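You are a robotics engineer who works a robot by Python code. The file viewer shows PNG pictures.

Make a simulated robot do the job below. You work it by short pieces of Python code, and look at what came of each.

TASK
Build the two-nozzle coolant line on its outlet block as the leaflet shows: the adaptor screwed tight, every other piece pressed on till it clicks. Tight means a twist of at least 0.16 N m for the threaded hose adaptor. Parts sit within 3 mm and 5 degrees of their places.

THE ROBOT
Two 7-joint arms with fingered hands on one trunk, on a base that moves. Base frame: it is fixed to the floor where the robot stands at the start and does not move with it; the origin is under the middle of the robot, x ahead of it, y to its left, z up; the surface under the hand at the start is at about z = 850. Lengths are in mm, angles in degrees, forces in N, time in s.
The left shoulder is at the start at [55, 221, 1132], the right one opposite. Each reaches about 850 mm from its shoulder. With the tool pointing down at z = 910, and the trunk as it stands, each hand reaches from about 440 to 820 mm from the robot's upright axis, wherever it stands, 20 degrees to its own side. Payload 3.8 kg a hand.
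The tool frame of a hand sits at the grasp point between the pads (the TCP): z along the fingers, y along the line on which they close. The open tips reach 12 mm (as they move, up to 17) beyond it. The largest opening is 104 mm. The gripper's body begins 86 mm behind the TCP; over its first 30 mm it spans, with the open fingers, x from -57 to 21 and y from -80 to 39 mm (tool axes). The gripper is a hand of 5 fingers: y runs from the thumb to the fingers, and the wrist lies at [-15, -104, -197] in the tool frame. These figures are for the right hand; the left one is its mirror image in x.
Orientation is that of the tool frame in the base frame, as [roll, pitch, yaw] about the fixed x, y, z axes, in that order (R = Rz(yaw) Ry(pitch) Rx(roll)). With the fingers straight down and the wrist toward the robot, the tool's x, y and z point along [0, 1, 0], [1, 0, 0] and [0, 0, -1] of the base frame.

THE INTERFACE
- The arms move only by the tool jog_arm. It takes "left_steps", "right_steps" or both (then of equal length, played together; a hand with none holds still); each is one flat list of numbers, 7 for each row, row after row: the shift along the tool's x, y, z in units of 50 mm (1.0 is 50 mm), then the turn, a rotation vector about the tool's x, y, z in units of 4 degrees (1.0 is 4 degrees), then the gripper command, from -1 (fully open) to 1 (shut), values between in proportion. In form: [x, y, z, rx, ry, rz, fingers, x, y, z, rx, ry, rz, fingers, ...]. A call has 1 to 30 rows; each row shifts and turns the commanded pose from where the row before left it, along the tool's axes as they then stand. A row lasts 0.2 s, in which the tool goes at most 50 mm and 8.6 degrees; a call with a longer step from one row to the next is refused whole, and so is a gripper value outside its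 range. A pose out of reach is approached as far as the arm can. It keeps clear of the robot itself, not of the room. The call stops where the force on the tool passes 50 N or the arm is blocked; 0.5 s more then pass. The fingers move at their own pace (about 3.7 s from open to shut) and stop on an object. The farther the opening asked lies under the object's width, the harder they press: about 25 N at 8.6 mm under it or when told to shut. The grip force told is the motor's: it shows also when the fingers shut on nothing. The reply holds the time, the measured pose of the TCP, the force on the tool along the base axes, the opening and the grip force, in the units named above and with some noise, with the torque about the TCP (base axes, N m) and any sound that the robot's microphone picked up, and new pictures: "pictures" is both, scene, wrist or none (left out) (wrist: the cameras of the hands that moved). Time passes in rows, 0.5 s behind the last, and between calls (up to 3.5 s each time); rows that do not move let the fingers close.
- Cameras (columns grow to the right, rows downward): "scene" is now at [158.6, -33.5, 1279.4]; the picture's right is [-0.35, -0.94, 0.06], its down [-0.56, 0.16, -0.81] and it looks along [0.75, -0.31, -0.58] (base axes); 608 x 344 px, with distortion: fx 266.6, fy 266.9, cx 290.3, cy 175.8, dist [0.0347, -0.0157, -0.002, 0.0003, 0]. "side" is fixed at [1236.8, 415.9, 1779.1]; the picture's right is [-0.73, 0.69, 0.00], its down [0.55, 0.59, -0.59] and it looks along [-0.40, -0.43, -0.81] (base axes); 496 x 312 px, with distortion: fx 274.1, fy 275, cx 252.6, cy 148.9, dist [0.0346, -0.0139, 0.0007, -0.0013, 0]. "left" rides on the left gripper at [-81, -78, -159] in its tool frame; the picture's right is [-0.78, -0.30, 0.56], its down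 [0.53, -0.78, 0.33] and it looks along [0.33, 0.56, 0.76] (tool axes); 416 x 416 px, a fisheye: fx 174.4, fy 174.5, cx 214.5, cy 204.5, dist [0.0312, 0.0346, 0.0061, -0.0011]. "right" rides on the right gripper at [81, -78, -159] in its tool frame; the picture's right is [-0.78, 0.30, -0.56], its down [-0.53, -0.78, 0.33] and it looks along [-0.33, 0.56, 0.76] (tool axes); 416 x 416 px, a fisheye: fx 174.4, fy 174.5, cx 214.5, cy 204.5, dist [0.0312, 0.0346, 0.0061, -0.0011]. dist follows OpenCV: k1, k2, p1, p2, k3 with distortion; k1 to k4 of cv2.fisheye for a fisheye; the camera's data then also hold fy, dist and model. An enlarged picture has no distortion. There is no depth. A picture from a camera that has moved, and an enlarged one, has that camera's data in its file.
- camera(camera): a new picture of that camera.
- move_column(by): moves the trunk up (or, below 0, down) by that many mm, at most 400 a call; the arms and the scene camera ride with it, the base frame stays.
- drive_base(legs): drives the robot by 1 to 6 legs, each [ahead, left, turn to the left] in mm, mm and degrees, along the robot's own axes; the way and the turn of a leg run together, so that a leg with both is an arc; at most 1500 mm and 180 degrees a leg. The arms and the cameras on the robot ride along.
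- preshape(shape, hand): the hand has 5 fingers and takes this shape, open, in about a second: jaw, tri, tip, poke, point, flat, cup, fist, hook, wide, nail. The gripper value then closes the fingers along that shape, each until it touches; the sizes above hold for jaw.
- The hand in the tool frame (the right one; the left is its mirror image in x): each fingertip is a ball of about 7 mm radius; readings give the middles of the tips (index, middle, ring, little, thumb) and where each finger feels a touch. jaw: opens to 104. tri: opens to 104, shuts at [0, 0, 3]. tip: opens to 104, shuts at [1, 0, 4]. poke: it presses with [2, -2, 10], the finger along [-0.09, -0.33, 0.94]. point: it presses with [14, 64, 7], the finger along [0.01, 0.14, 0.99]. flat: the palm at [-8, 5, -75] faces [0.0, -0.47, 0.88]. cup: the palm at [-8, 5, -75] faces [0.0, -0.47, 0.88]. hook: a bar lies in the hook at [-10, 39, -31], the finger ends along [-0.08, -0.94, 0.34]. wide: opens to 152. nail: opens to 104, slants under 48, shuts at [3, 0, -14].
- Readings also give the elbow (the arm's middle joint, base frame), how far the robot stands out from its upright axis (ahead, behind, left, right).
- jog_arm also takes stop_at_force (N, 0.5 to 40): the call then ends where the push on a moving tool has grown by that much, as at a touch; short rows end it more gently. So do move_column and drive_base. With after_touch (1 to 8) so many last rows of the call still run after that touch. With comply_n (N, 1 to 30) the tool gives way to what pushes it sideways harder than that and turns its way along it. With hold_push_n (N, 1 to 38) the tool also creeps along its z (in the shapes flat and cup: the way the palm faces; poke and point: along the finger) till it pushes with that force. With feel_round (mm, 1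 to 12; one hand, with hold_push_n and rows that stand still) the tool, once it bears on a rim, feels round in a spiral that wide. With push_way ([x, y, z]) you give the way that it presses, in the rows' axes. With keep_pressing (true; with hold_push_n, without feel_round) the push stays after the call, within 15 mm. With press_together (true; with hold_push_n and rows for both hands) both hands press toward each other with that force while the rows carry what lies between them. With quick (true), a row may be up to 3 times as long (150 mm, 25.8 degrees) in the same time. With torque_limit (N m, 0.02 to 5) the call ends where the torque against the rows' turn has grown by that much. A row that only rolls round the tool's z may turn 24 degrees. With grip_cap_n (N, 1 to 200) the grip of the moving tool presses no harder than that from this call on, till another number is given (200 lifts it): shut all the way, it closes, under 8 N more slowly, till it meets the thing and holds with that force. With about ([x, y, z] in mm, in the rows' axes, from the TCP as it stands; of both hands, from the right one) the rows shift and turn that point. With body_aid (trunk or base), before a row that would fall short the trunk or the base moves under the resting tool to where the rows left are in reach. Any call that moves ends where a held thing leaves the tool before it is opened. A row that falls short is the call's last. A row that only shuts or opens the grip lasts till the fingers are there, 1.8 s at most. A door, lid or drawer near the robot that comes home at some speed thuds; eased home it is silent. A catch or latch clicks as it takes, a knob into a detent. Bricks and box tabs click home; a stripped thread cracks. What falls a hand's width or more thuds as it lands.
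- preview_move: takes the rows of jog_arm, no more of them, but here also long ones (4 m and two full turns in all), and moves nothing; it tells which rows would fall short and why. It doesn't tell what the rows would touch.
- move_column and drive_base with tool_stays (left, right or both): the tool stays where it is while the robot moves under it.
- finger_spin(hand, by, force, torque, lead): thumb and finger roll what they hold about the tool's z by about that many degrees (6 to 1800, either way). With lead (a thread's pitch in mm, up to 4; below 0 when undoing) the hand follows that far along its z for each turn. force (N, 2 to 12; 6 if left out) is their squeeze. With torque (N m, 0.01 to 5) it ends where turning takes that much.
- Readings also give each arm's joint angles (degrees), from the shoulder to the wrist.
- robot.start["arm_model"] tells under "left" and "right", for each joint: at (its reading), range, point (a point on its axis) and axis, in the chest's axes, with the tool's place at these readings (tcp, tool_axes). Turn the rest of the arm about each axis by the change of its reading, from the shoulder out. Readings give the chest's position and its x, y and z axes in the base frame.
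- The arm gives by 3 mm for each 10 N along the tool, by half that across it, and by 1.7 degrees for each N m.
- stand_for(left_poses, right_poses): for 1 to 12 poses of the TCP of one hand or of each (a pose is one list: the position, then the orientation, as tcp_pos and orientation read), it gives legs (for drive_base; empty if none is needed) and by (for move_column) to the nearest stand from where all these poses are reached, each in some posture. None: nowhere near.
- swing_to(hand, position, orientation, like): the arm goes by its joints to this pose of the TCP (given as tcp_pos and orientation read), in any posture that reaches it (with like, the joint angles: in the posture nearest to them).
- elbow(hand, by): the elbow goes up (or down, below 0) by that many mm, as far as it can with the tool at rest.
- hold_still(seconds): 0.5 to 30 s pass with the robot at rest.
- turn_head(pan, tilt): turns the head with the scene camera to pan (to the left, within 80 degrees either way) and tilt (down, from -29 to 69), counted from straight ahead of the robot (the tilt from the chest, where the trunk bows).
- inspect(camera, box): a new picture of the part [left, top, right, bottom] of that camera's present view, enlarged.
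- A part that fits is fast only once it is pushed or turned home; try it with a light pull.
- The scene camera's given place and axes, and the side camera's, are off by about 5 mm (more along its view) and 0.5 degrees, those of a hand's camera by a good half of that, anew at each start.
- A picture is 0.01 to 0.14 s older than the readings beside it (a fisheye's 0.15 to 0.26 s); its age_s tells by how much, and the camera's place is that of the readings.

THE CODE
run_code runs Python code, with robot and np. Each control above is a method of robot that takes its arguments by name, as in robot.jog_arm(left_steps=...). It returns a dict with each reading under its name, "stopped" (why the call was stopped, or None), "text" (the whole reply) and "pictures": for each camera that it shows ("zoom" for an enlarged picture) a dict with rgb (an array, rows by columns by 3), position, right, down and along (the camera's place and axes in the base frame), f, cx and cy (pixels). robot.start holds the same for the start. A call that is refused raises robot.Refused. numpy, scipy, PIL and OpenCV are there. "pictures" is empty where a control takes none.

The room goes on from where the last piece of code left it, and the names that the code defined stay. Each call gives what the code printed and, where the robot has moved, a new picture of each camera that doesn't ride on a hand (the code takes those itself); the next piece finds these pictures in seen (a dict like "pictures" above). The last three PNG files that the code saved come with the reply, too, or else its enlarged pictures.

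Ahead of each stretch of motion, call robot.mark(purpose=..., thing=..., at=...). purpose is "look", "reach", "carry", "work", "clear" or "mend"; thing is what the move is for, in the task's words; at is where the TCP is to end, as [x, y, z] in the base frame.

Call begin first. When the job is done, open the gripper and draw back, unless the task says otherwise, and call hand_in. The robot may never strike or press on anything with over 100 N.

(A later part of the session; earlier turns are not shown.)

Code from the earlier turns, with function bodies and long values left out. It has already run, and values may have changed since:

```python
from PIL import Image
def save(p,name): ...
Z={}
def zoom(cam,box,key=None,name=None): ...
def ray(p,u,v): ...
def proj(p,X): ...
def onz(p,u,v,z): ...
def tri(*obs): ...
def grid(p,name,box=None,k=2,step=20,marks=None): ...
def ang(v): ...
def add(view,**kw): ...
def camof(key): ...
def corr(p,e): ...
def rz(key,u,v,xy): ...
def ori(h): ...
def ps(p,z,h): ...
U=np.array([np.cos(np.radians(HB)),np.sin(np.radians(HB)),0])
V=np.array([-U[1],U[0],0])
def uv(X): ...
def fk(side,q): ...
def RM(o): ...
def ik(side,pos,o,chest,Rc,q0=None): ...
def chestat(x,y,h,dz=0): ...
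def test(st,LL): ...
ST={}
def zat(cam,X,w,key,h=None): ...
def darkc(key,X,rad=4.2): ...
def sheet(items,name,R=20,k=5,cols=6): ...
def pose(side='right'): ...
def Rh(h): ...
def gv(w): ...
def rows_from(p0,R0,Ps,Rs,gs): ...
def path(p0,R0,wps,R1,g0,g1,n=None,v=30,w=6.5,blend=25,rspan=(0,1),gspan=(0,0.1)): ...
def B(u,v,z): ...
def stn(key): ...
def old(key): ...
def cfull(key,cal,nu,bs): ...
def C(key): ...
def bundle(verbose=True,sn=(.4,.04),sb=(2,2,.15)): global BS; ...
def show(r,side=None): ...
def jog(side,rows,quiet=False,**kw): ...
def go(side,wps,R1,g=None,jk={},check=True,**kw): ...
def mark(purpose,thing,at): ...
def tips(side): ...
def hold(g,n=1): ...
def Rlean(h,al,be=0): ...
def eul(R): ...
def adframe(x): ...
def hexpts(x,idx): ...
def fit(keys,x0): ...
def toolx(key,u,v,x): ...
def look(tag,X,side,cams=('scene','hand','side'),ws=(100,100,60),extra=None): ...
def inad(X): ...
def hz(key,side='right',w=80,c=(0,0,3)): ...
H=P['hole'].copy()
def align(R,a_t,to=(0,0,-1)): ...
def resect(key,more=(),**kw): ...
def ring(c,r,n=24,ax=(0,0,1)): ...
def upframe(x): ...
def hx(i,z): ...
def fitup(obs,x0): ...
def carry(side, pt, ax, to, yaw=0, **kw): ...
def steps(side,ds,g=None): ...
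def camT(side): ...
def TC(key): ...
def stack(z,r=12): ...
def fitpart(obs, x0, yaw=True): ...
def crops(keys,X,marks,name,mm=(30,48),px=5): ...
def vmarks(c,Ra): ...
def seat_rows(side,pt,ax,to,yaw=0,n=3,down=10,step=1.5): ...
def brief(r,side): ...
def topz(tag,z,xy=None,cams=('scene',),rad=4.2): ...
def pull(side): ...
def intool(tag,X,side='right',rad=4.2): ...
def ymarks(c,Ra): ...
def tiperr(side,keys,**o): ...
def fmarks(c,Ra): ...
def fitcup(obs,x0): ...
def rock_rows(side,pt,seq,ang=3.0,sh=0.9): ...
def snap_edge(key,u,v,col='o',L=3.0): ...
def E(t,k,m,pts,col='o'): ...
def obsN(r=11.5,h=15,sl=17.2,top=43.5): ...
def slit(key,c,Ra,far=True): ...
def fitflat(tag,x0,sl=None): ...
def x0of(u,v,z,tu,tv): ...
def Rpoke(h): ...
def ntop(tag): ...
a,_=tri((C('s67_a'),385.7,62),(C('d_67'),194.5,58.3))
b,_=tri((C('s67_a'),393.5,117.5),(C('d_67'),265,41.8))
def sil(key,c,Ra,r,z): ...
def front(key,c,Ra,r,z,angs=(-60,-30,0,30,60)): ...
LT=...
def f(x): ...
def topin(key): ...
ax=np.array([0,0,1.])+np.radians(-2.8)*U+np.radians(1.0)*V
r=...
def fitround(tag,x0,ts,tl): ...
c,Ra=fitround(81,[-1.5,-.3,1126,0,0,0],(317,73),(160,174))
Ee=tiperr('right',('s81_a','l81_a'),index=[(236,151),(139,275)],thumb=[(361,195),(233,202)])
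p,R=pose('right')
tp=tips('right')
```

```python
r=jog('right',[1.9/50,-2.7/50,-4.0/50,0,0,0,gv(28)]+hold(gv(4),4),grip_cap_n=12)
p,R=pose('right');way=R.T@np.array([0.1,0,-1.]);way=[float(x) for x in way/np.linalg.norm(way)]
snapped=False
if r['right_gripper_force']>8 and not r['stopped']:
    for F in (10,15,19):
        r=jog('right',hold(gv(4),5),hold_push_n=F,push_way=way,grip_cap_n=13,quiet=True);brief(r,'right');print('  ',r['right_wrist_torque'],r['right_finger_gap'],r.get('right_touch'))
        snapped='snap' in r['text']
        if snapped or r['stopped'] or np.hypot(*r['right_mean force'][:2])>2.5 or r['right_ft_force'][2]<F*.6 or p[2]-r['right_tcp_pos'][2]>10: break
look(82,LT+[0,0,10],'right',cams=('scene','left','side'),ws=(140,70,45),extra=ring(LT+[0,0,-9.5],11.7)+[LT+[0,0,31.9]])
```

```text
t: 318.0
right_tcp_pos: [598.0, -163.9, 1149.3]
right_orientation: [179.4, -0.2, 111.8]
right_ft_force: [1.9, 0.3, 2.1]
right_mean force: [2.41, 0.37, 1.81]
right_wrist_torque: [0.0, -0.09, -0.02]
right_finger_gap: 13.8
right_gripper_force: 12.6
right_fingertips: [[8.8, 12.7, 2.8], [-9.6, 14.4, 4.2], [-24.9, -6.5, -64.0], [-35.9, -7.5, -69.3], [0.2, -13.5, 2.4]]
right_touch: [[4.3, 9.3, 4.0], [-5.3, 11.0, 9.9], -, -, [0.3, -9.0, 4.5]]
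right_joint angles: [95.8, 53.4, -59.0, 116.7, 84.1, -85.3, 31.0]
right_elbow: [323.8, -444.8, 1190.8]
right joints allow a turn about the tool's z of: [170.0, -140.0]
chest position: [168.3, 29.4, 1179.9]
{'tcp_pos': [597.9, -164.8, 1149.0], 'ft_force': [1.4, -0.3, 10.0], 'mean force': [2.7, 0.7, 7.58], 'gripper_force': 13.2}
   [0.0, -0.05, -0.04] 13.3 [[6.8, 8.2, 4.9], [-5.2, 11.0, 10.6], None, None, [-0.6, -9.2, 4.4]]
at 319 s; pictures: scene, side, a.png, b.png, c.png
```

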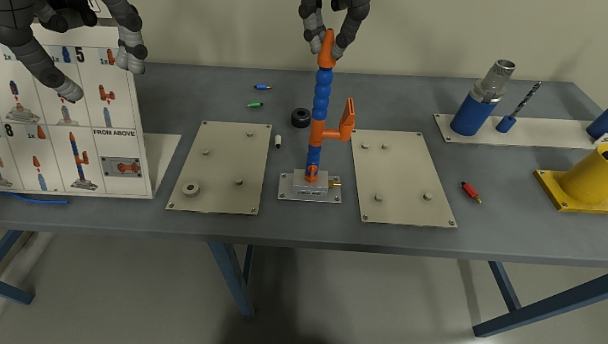

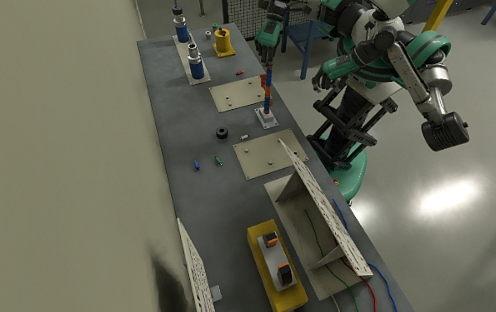

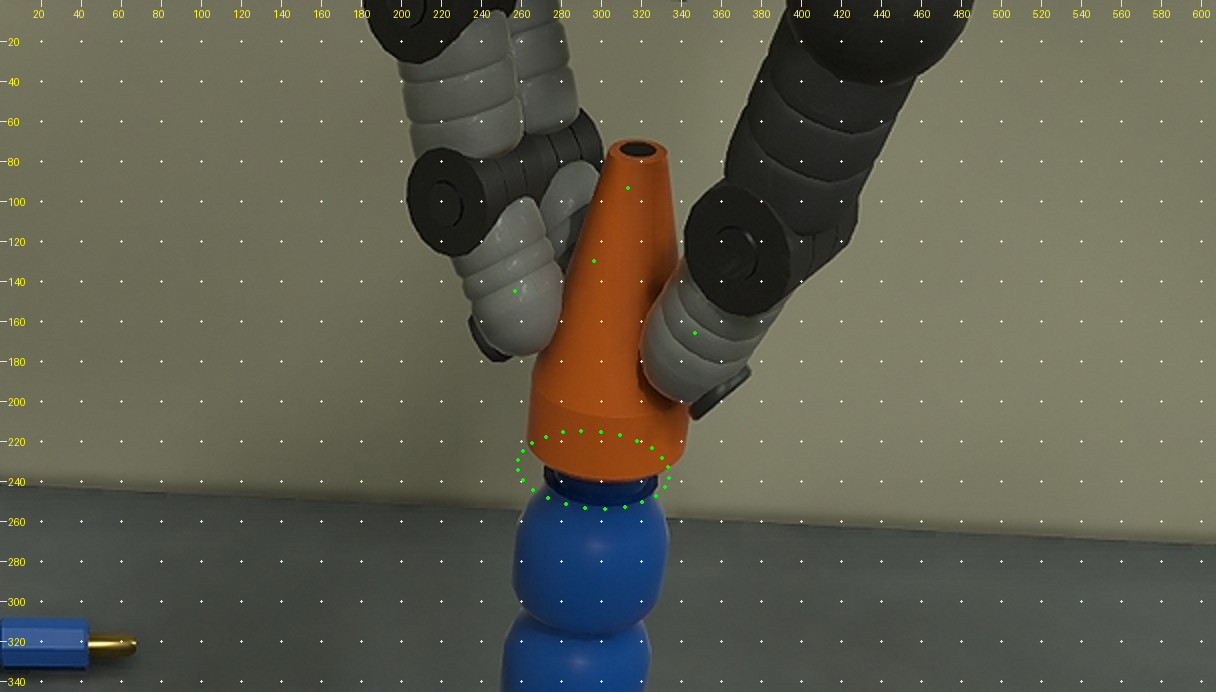

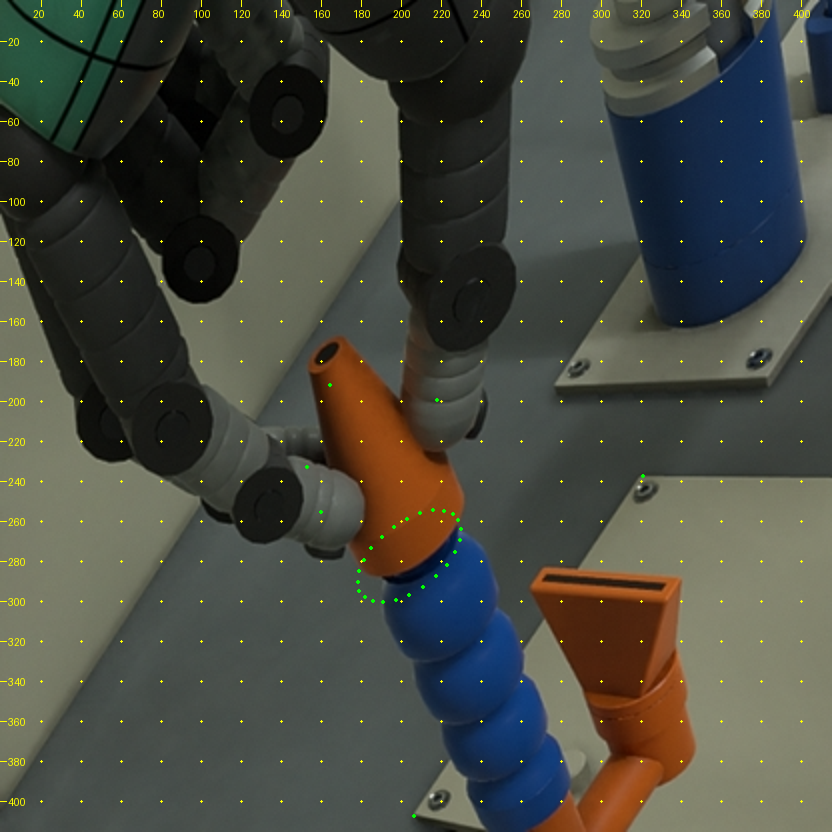

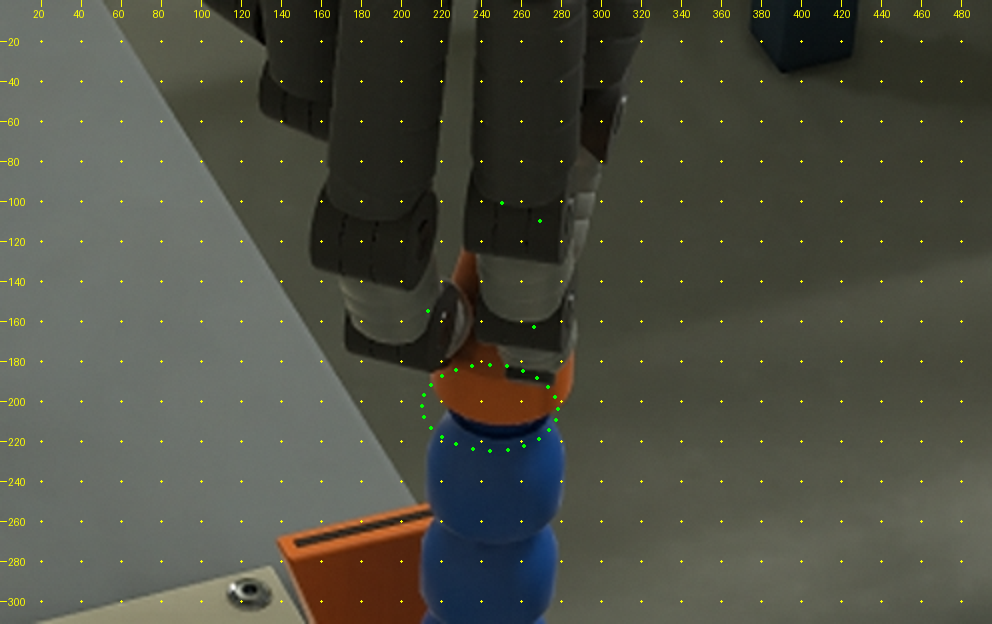

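```python
p,R=pose('right');first=True
for F in (15,19):
    rows=(steps('right',[[1.1,0,0]]*3)+hold(gv(4),3)) if first else hold(gv(4),5);first=False
    r=jog('right',rows,hold_push_n=F,push_way=way,quiet=True);brief(r,'right');print('  ',r['right_wrist_torque'],r['right_finger_gap'],r.get('right_touch'))
    snapped='snap' in r['text'];fm=r.get('right_mean force',r['right_ft_force'])
    if snapped or r['stopped'] or np.hypot(*fm[:2])>2.5 or r['right_ft_force'][2]<F*.6 or p[2]-r['right_tcp_pos'][2]>10: break
look(83,LT+[0,0,10],'right',cams=('scene','left','side'),ws=(140,70,45),extra=ring(LT+[0,0,-9.5],11.7)+[LT+[0,0,31.9]])
```

```text
{'tcp_pos': [600.8, -164.6, 1148.4], 'ft_force': [0.0, -0.1, 14.1], 'mean force': [0.05, -0.1, 13.93], 'gripper_force': 13.1}
   [-0.04, -0.03, 0.0] 13.3 [[6.2, 7.9, 4.2], [-6.2, 10.2, 9.3], None, None, [-1.3, -9.2, 3.9]]
{'tcp_pos': [600.6, -165.6, 1142.8], 'ft_force': [0.2, 0.4, 17.8], 'mean force': [0.12, 0.17, 15.24], 'gripper_force': 12.7, 'heard': 'snap'}
   [0.02, -0.08, 0.02] 13.4 [[5.5, 8.2, 3.5], [-5.2, 11.4, 9.1], None, None, [-1.3, -9.4, 2.7]]
at 322 s; pictures: scene, side, a.png, b.png, c.png
```

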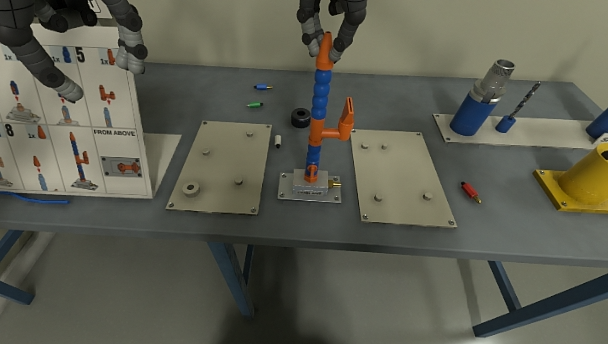

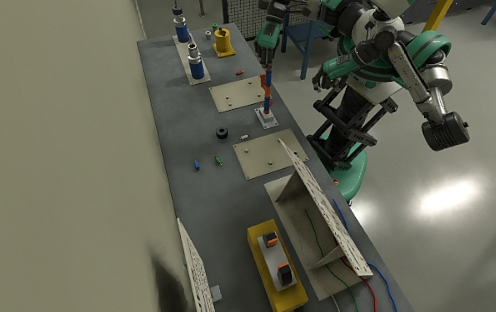

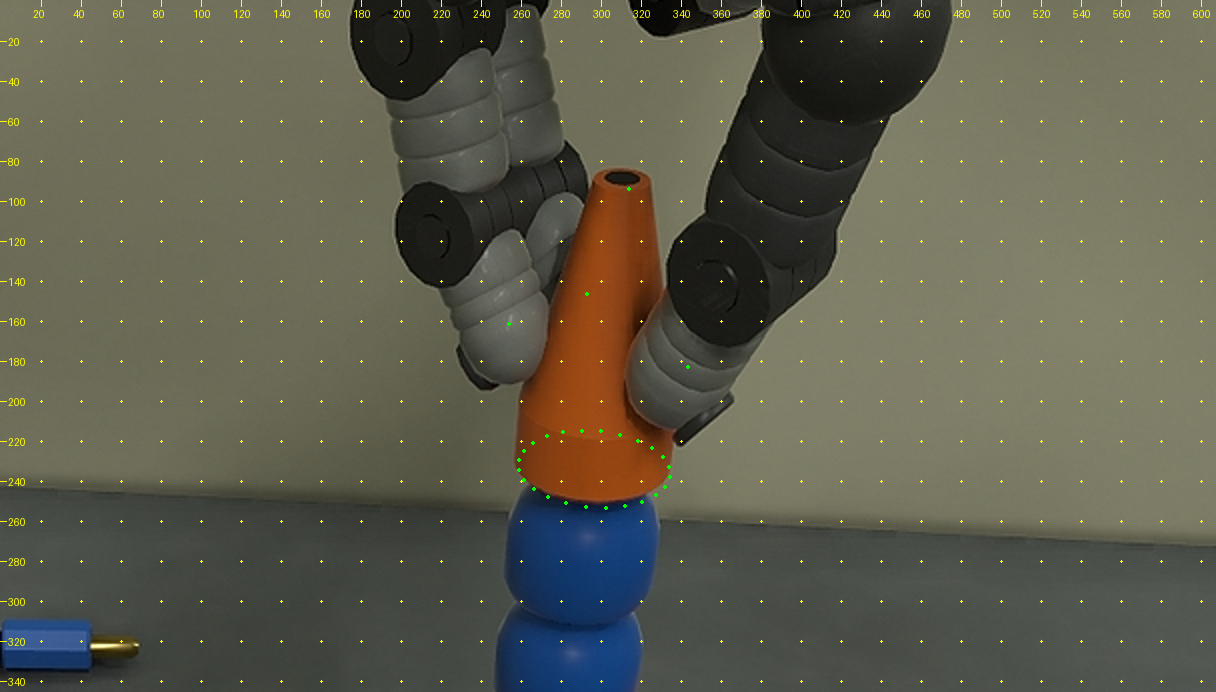

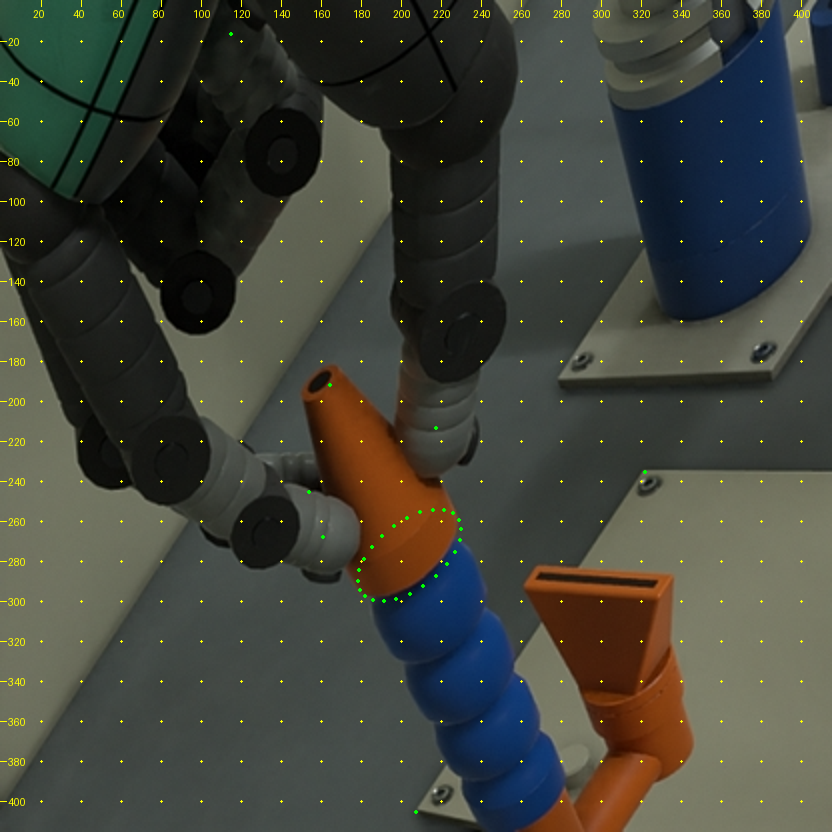

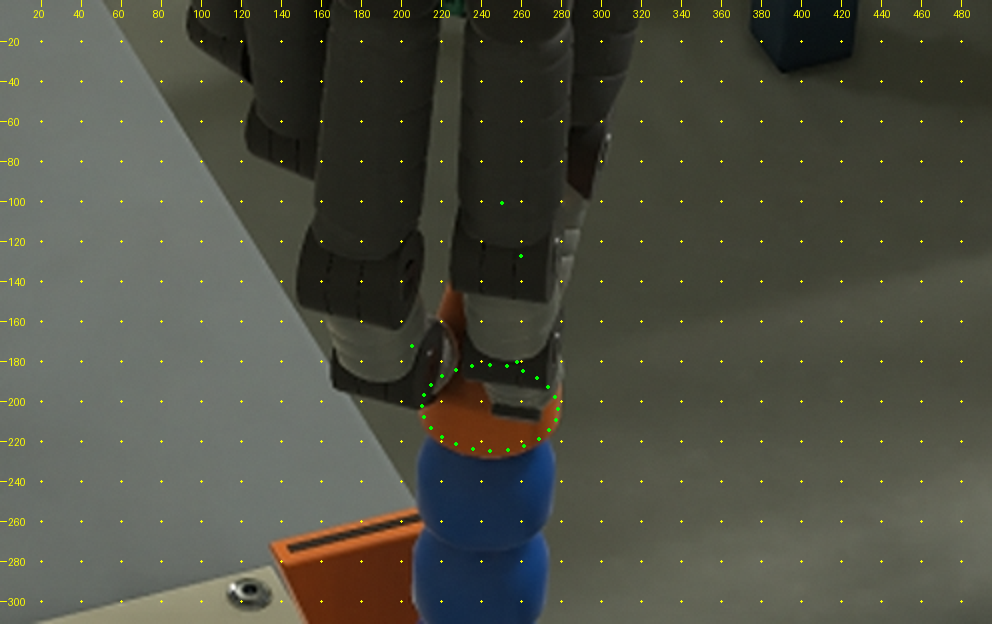

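```python
ST.pop('heard',None)
r=jog('right',steps('right',[[-0.4,0,3.0]]*3),quiet=True);brief(r,'right')
r=pull('right')
look(84,LT+[0,0,10],'right',cams=('scene',),ws=(140,),extra=ring(LT+[0,0,-9.5],11.7)+[LT+[0,0,31.9]])
```

```text
{'tcp_pos': [601.0, -165.0, 1143.6], 'ft_force': [-0.2, -1.3, 4.3], 'gripper_force': 13.3}
{'tcp_pos': [601.9, -165.4, 1149.2], 'ft_force': [1.0, -0.2, -0.3], 'gripper_force': 9.0}
at 326 s; pictures: scene, side, a.png
```

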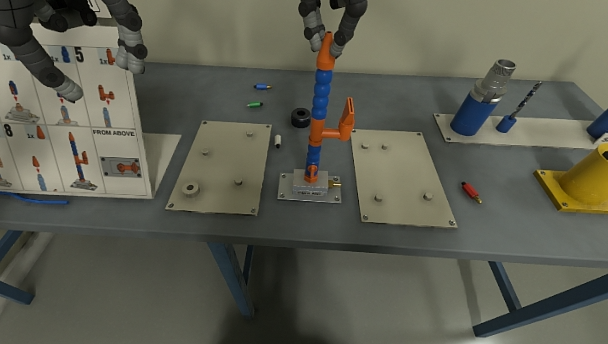

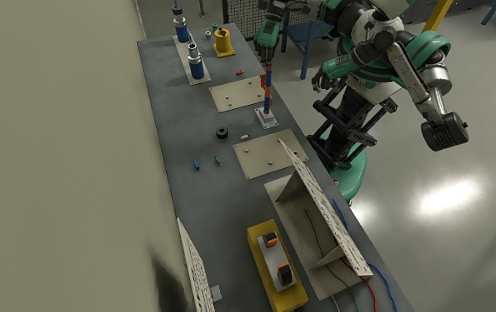

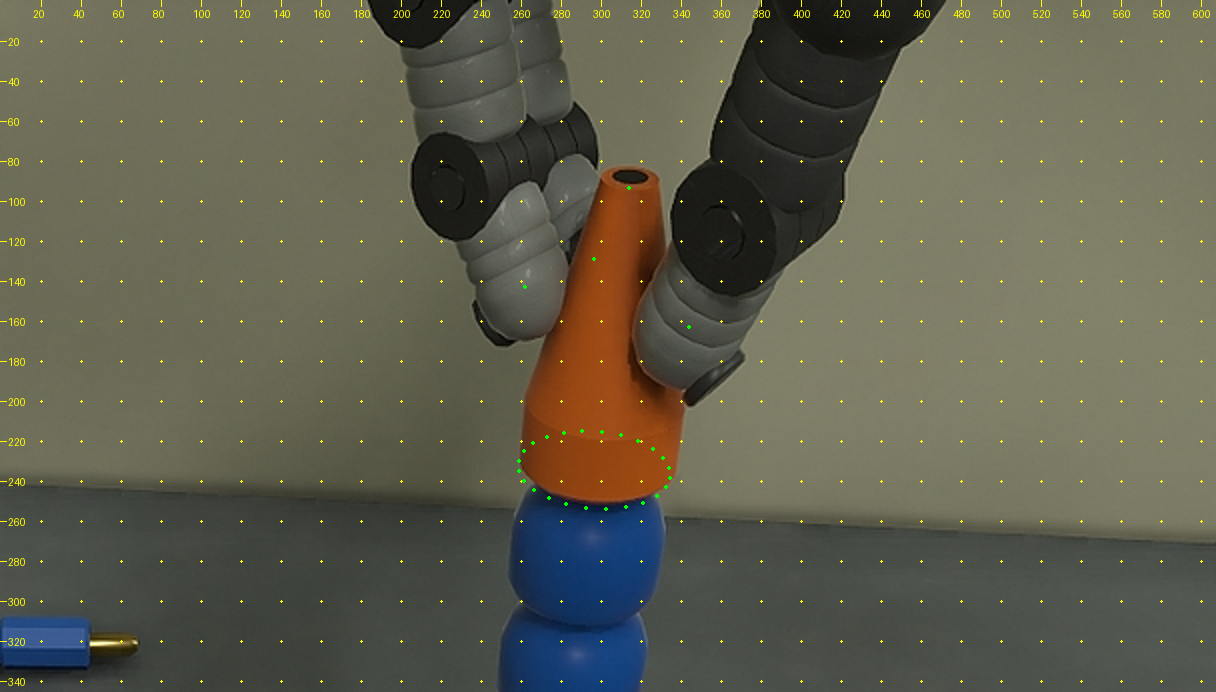

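```python
parkR=B(-60,-230,1190)
mark('clear','round nozzle',parkR)
r=jog('right',hold(gv(40),1),quiet=True);print(r['right_finger_gap'])
p,R=pose('right')
r=go('right',[[p[0],p[1],1215],parkR],Rh(5),g=gv(70),gspan=(0,.3),blend=25,rspan=(.3,.9))
zat('scene',B(0,-10,1110),170,'s85_a');zat('scene',B(0,-10,1020),130,'s85_b');zat('scene',B(0,-10,925),130,'s85_c')
zat('side',B(0,-10,1105),55,'d_85a');zat('side',B(0,-10,1020),50,'d_85b');zat('side',B(0,-10,925),50,'d_85c')
def col(keys,name,box):
    ims=[]
    for k in keys: grid(Z[k],'/tmp/t.png',box=(box[0],0,box[1],Z[k]['rgb'].shape[0]));ims.append(Image.open('/tmp/t.png').copy())
    W=Image.new('RGB',(sum(i.width for i in ims),max(i.height for i in ims)));x=0
    for i in ims: W.paste(i,(x,0));x+=i.width
    return W
A_,B_=col(['s85_a','s85_b','s85_c'],'a.png',(160,460)),col(['d_85a','d_85b','d_85c'],'b.png',(120,380))
zat('left',B(0,-10,1030),150,'l85_a');grid(Z['l85_a'],'c.png');A_.save('a.png');B_.save('b.png')
```

```text
40.0
t: 330.1
right_tcp_pos: [458.2, -353.6, 1188.9]
right_orientation: [-179.8, -0.2, 95.0]
right_ft_force: [-1.6, 0.0, 0.2]
right_wrist_torque: [0.0, 0.0, -0.03]
right_finger_gap: 69.1
right_gripper_force: 0.0
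right_fingertips: [[9.2, 41.5, 3.8], [-9.2, 41.5, 3.9], [-25.0, -7.0, -55.4], [-36.4, -8.4, -61.9], [0.3, -43.0, 3.7]]
right_joint angles: [95.3, 96.5, -46.7, 125.9, 104.8, -88.4, 19.2]
right_elbow: [106.0, -481.2, 1197.3]
right joints allow a turn about the tool's z of: [40.0, -90.0]
chest position: [169.2, 30.2, 1179.8]
at 330 s; pictures: scene, side, c.png, a.png, b.png
```

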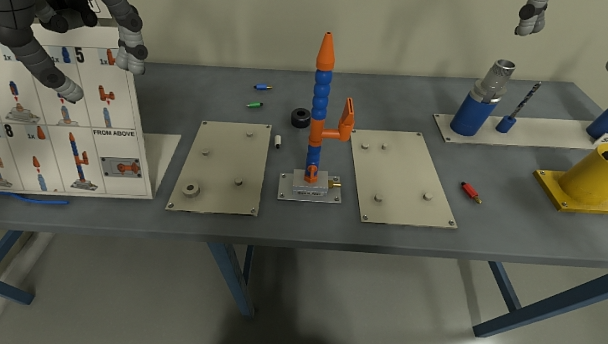

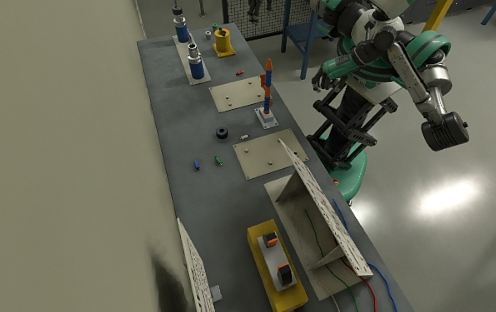

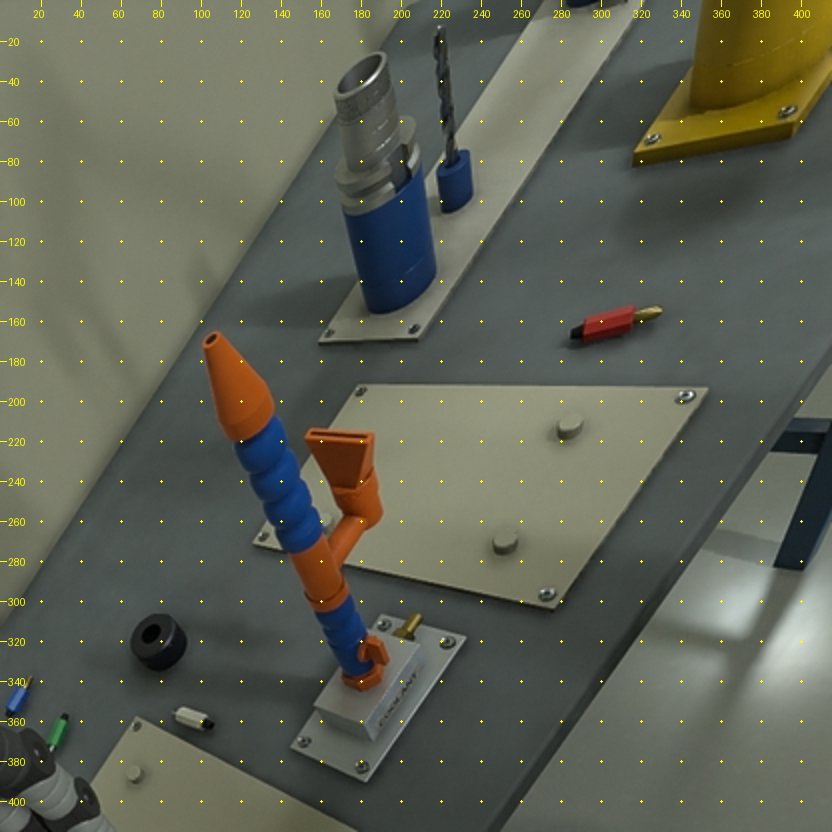

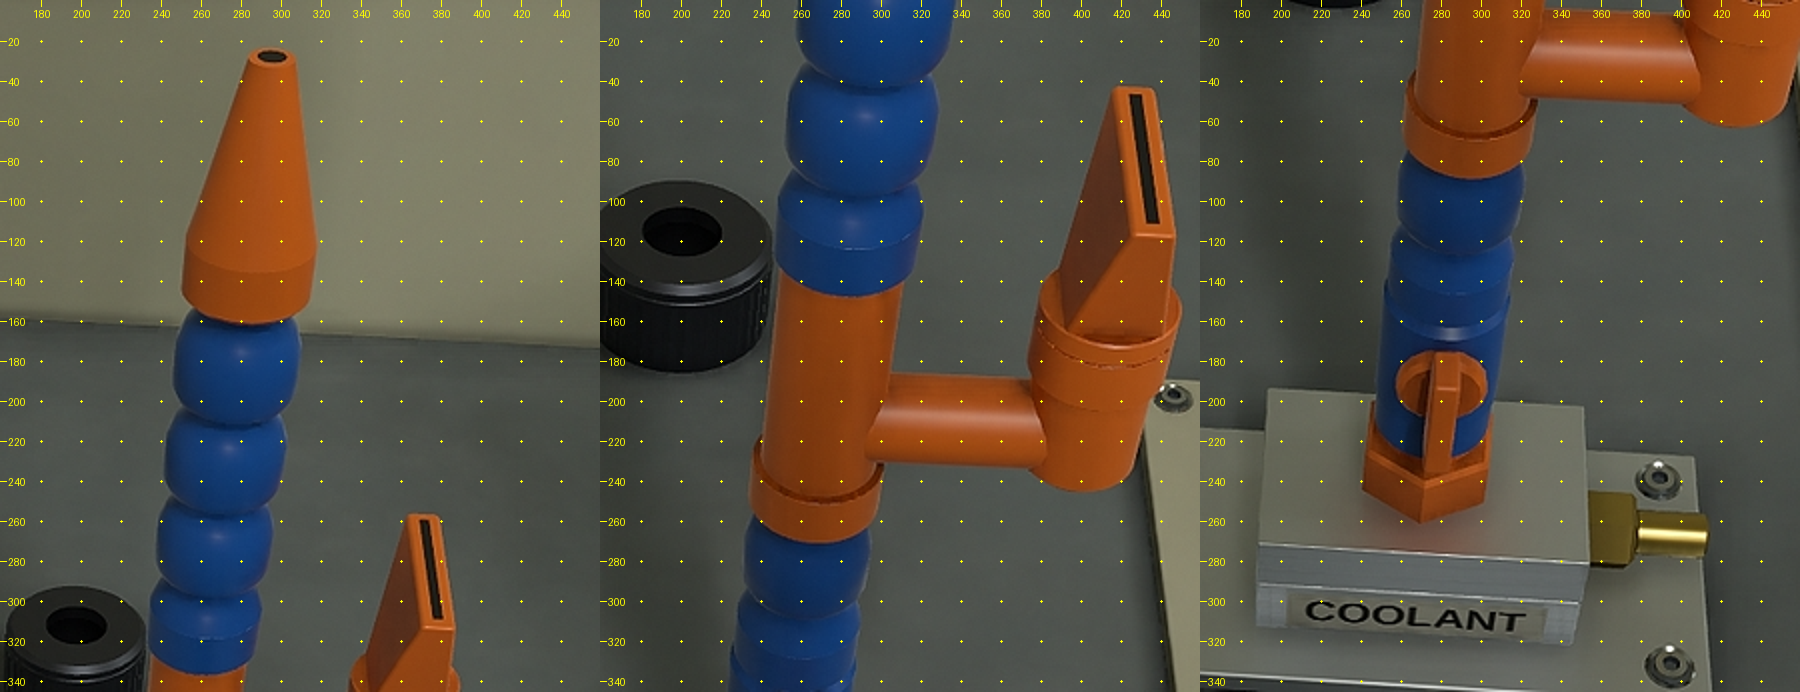

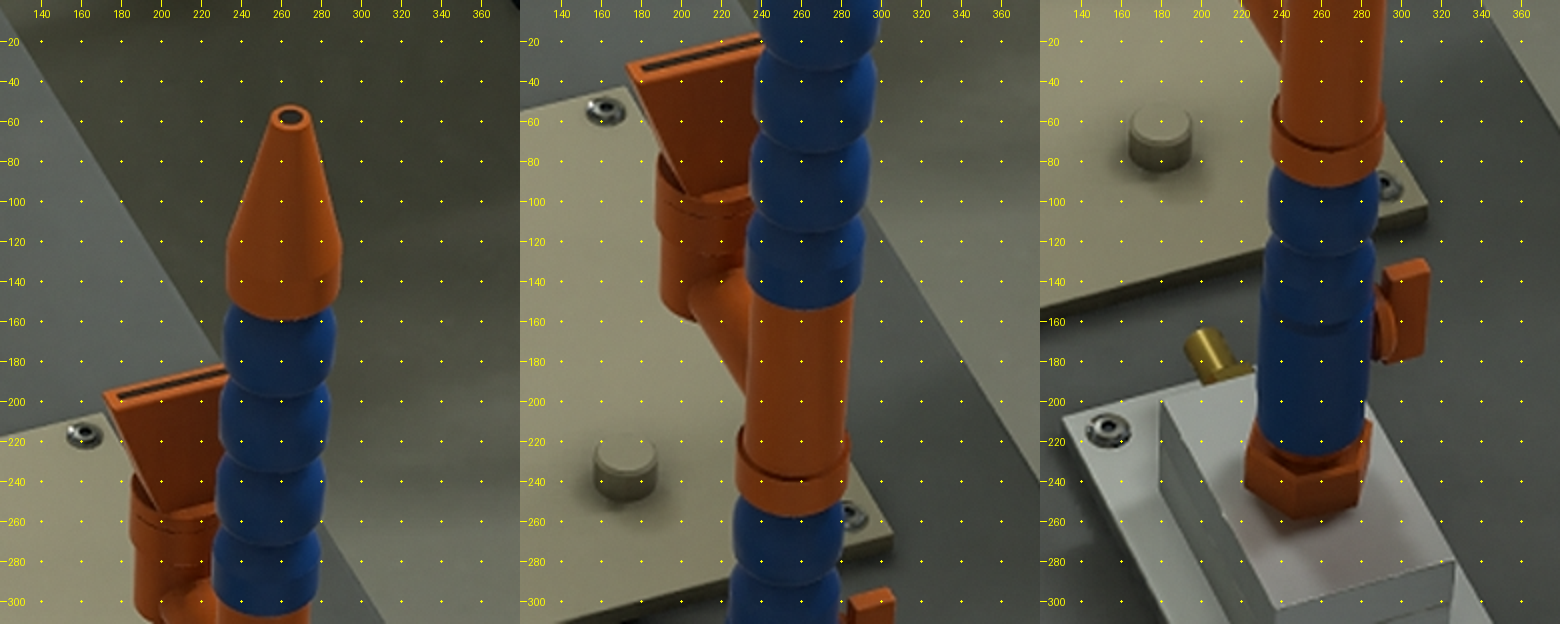

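```python
T_,e=tri((C('s85_a'),295.5,27.7),(C('d_85a'),264.7,58));print('round nozzle top',uv(T_),e)
f_,e=tri((C('s85_b'),427.3,47),(C('d_85b'),180,33.8));n_=onz(C('s85_b'),435.8,111,f_[2]);print('flat slit',uv(f_),uv(n_),'heading',ang(f_-n_),e)
h1,e=tri((C('s85_c'),282.5,193),(C('d_85c'),312.5,131.5));print('valve handle tip',uv(h1),e)
hexm=[B(17*np.cos(t),17*np.sin(t),897) for t in np.radians(np.arange(0,360,60))]
ims=[]
for k in('s33_a','s40_a','s85_c'):
    q=C(k);cc=proj(q,B(0,0,895));sc=q['f']/((H-q['position'])@q['along']);bx=[int(cc[0]-30*sc),int(cc[1]-25*sc),int(cc[0]+30*sc),int(cc[1]+25*sc)]
    ims.append(Image.fromarray(Z[k]['rgb']).crop(bx).resize((480,400),Image.BICUBIC))
W=Image.new('RGB',(1440,400))
for i,m in enumerate(ims): W.paste(m,(480*i,0))
W.save('a.png')
s0=robot.start['pictures']['side']['rgb'];s1=robot.camera(camera='side')['pictures']['side']['rgb']
Image.fromarray(np.hstack([s0[:,120:400],s1[:,120:400]])).resize((1680,936),Image.BICUBIC).save('b.png')
```

```text
round nozzle top [  -0.26    0.5  1161.79] [0.354810780401745, 0.3548107804018922]
flat slit [  17.17  -46.07 1060.95] [ -16.89  -46.18 1060.95] heading -22.623773812135628 [0.271814563461739, 0.27181456346157495]
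valve handle tip [-25.92   0.39 940.69] [0.2878531386993232, 0.28785313869932]
at 330 s; pictures: a.png, b.png
```

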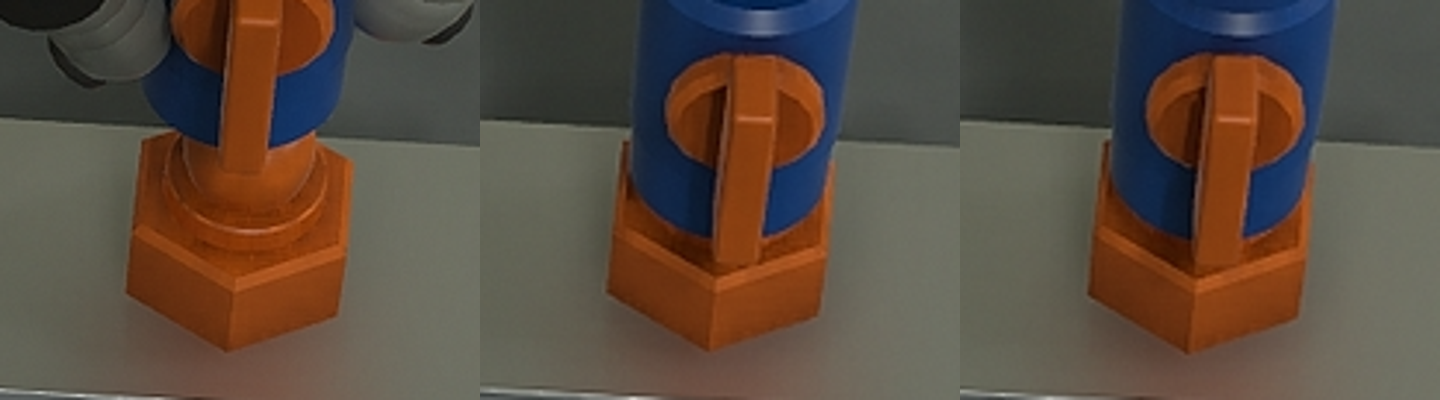

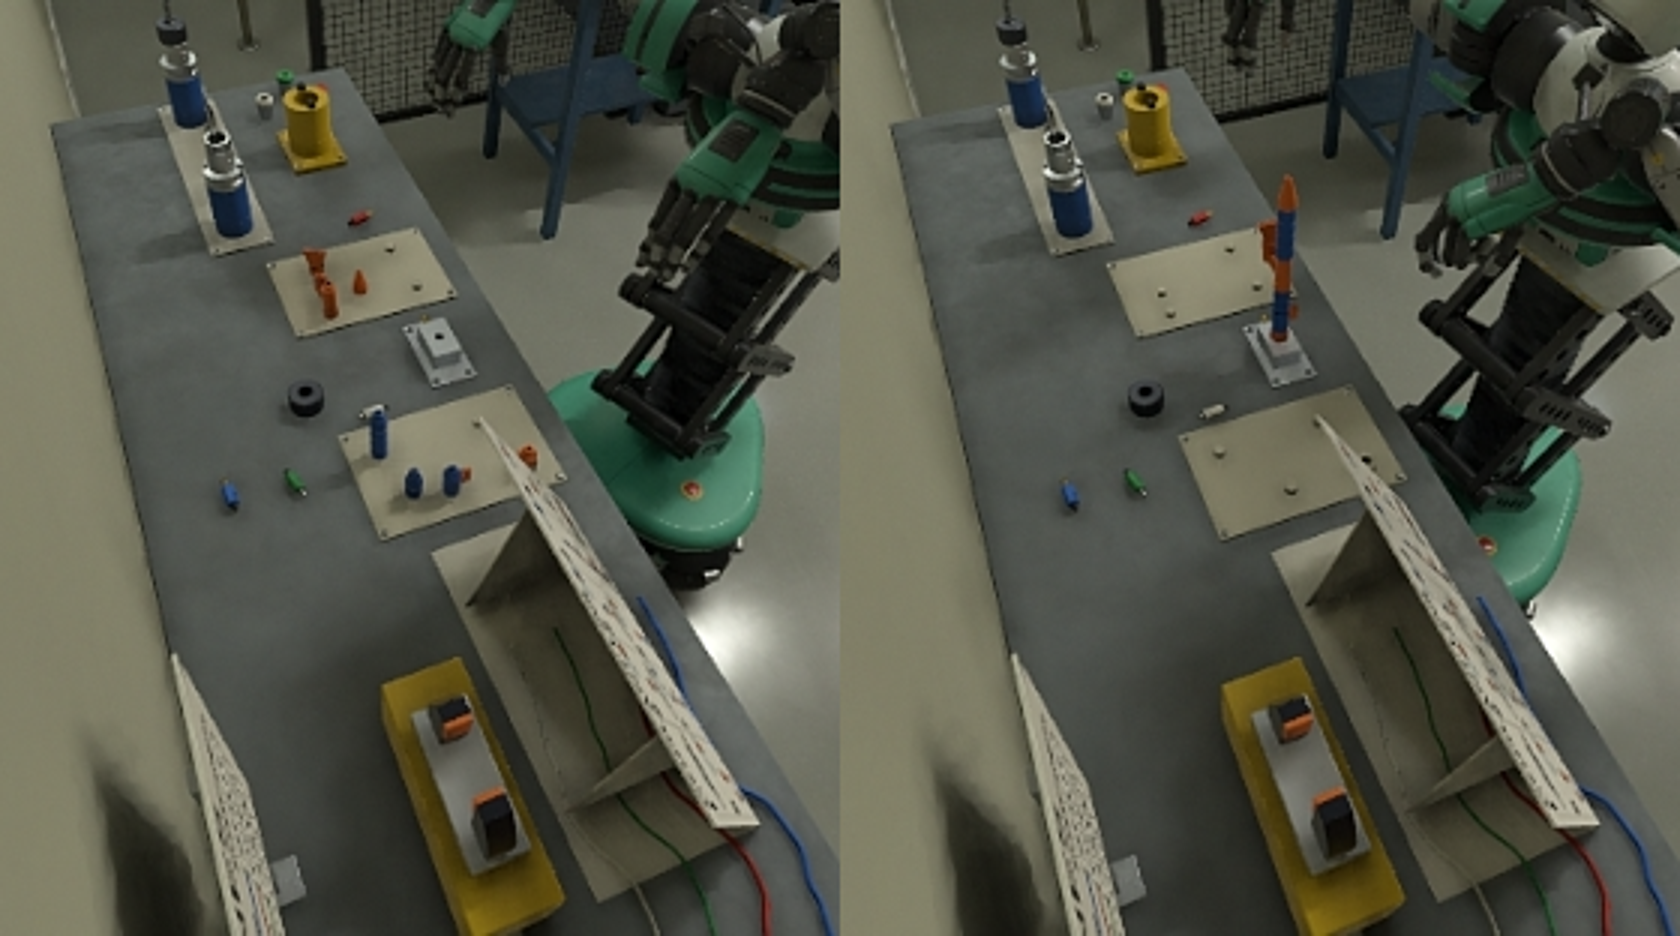

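Request:
hand_in()

```text
Handed in.
```

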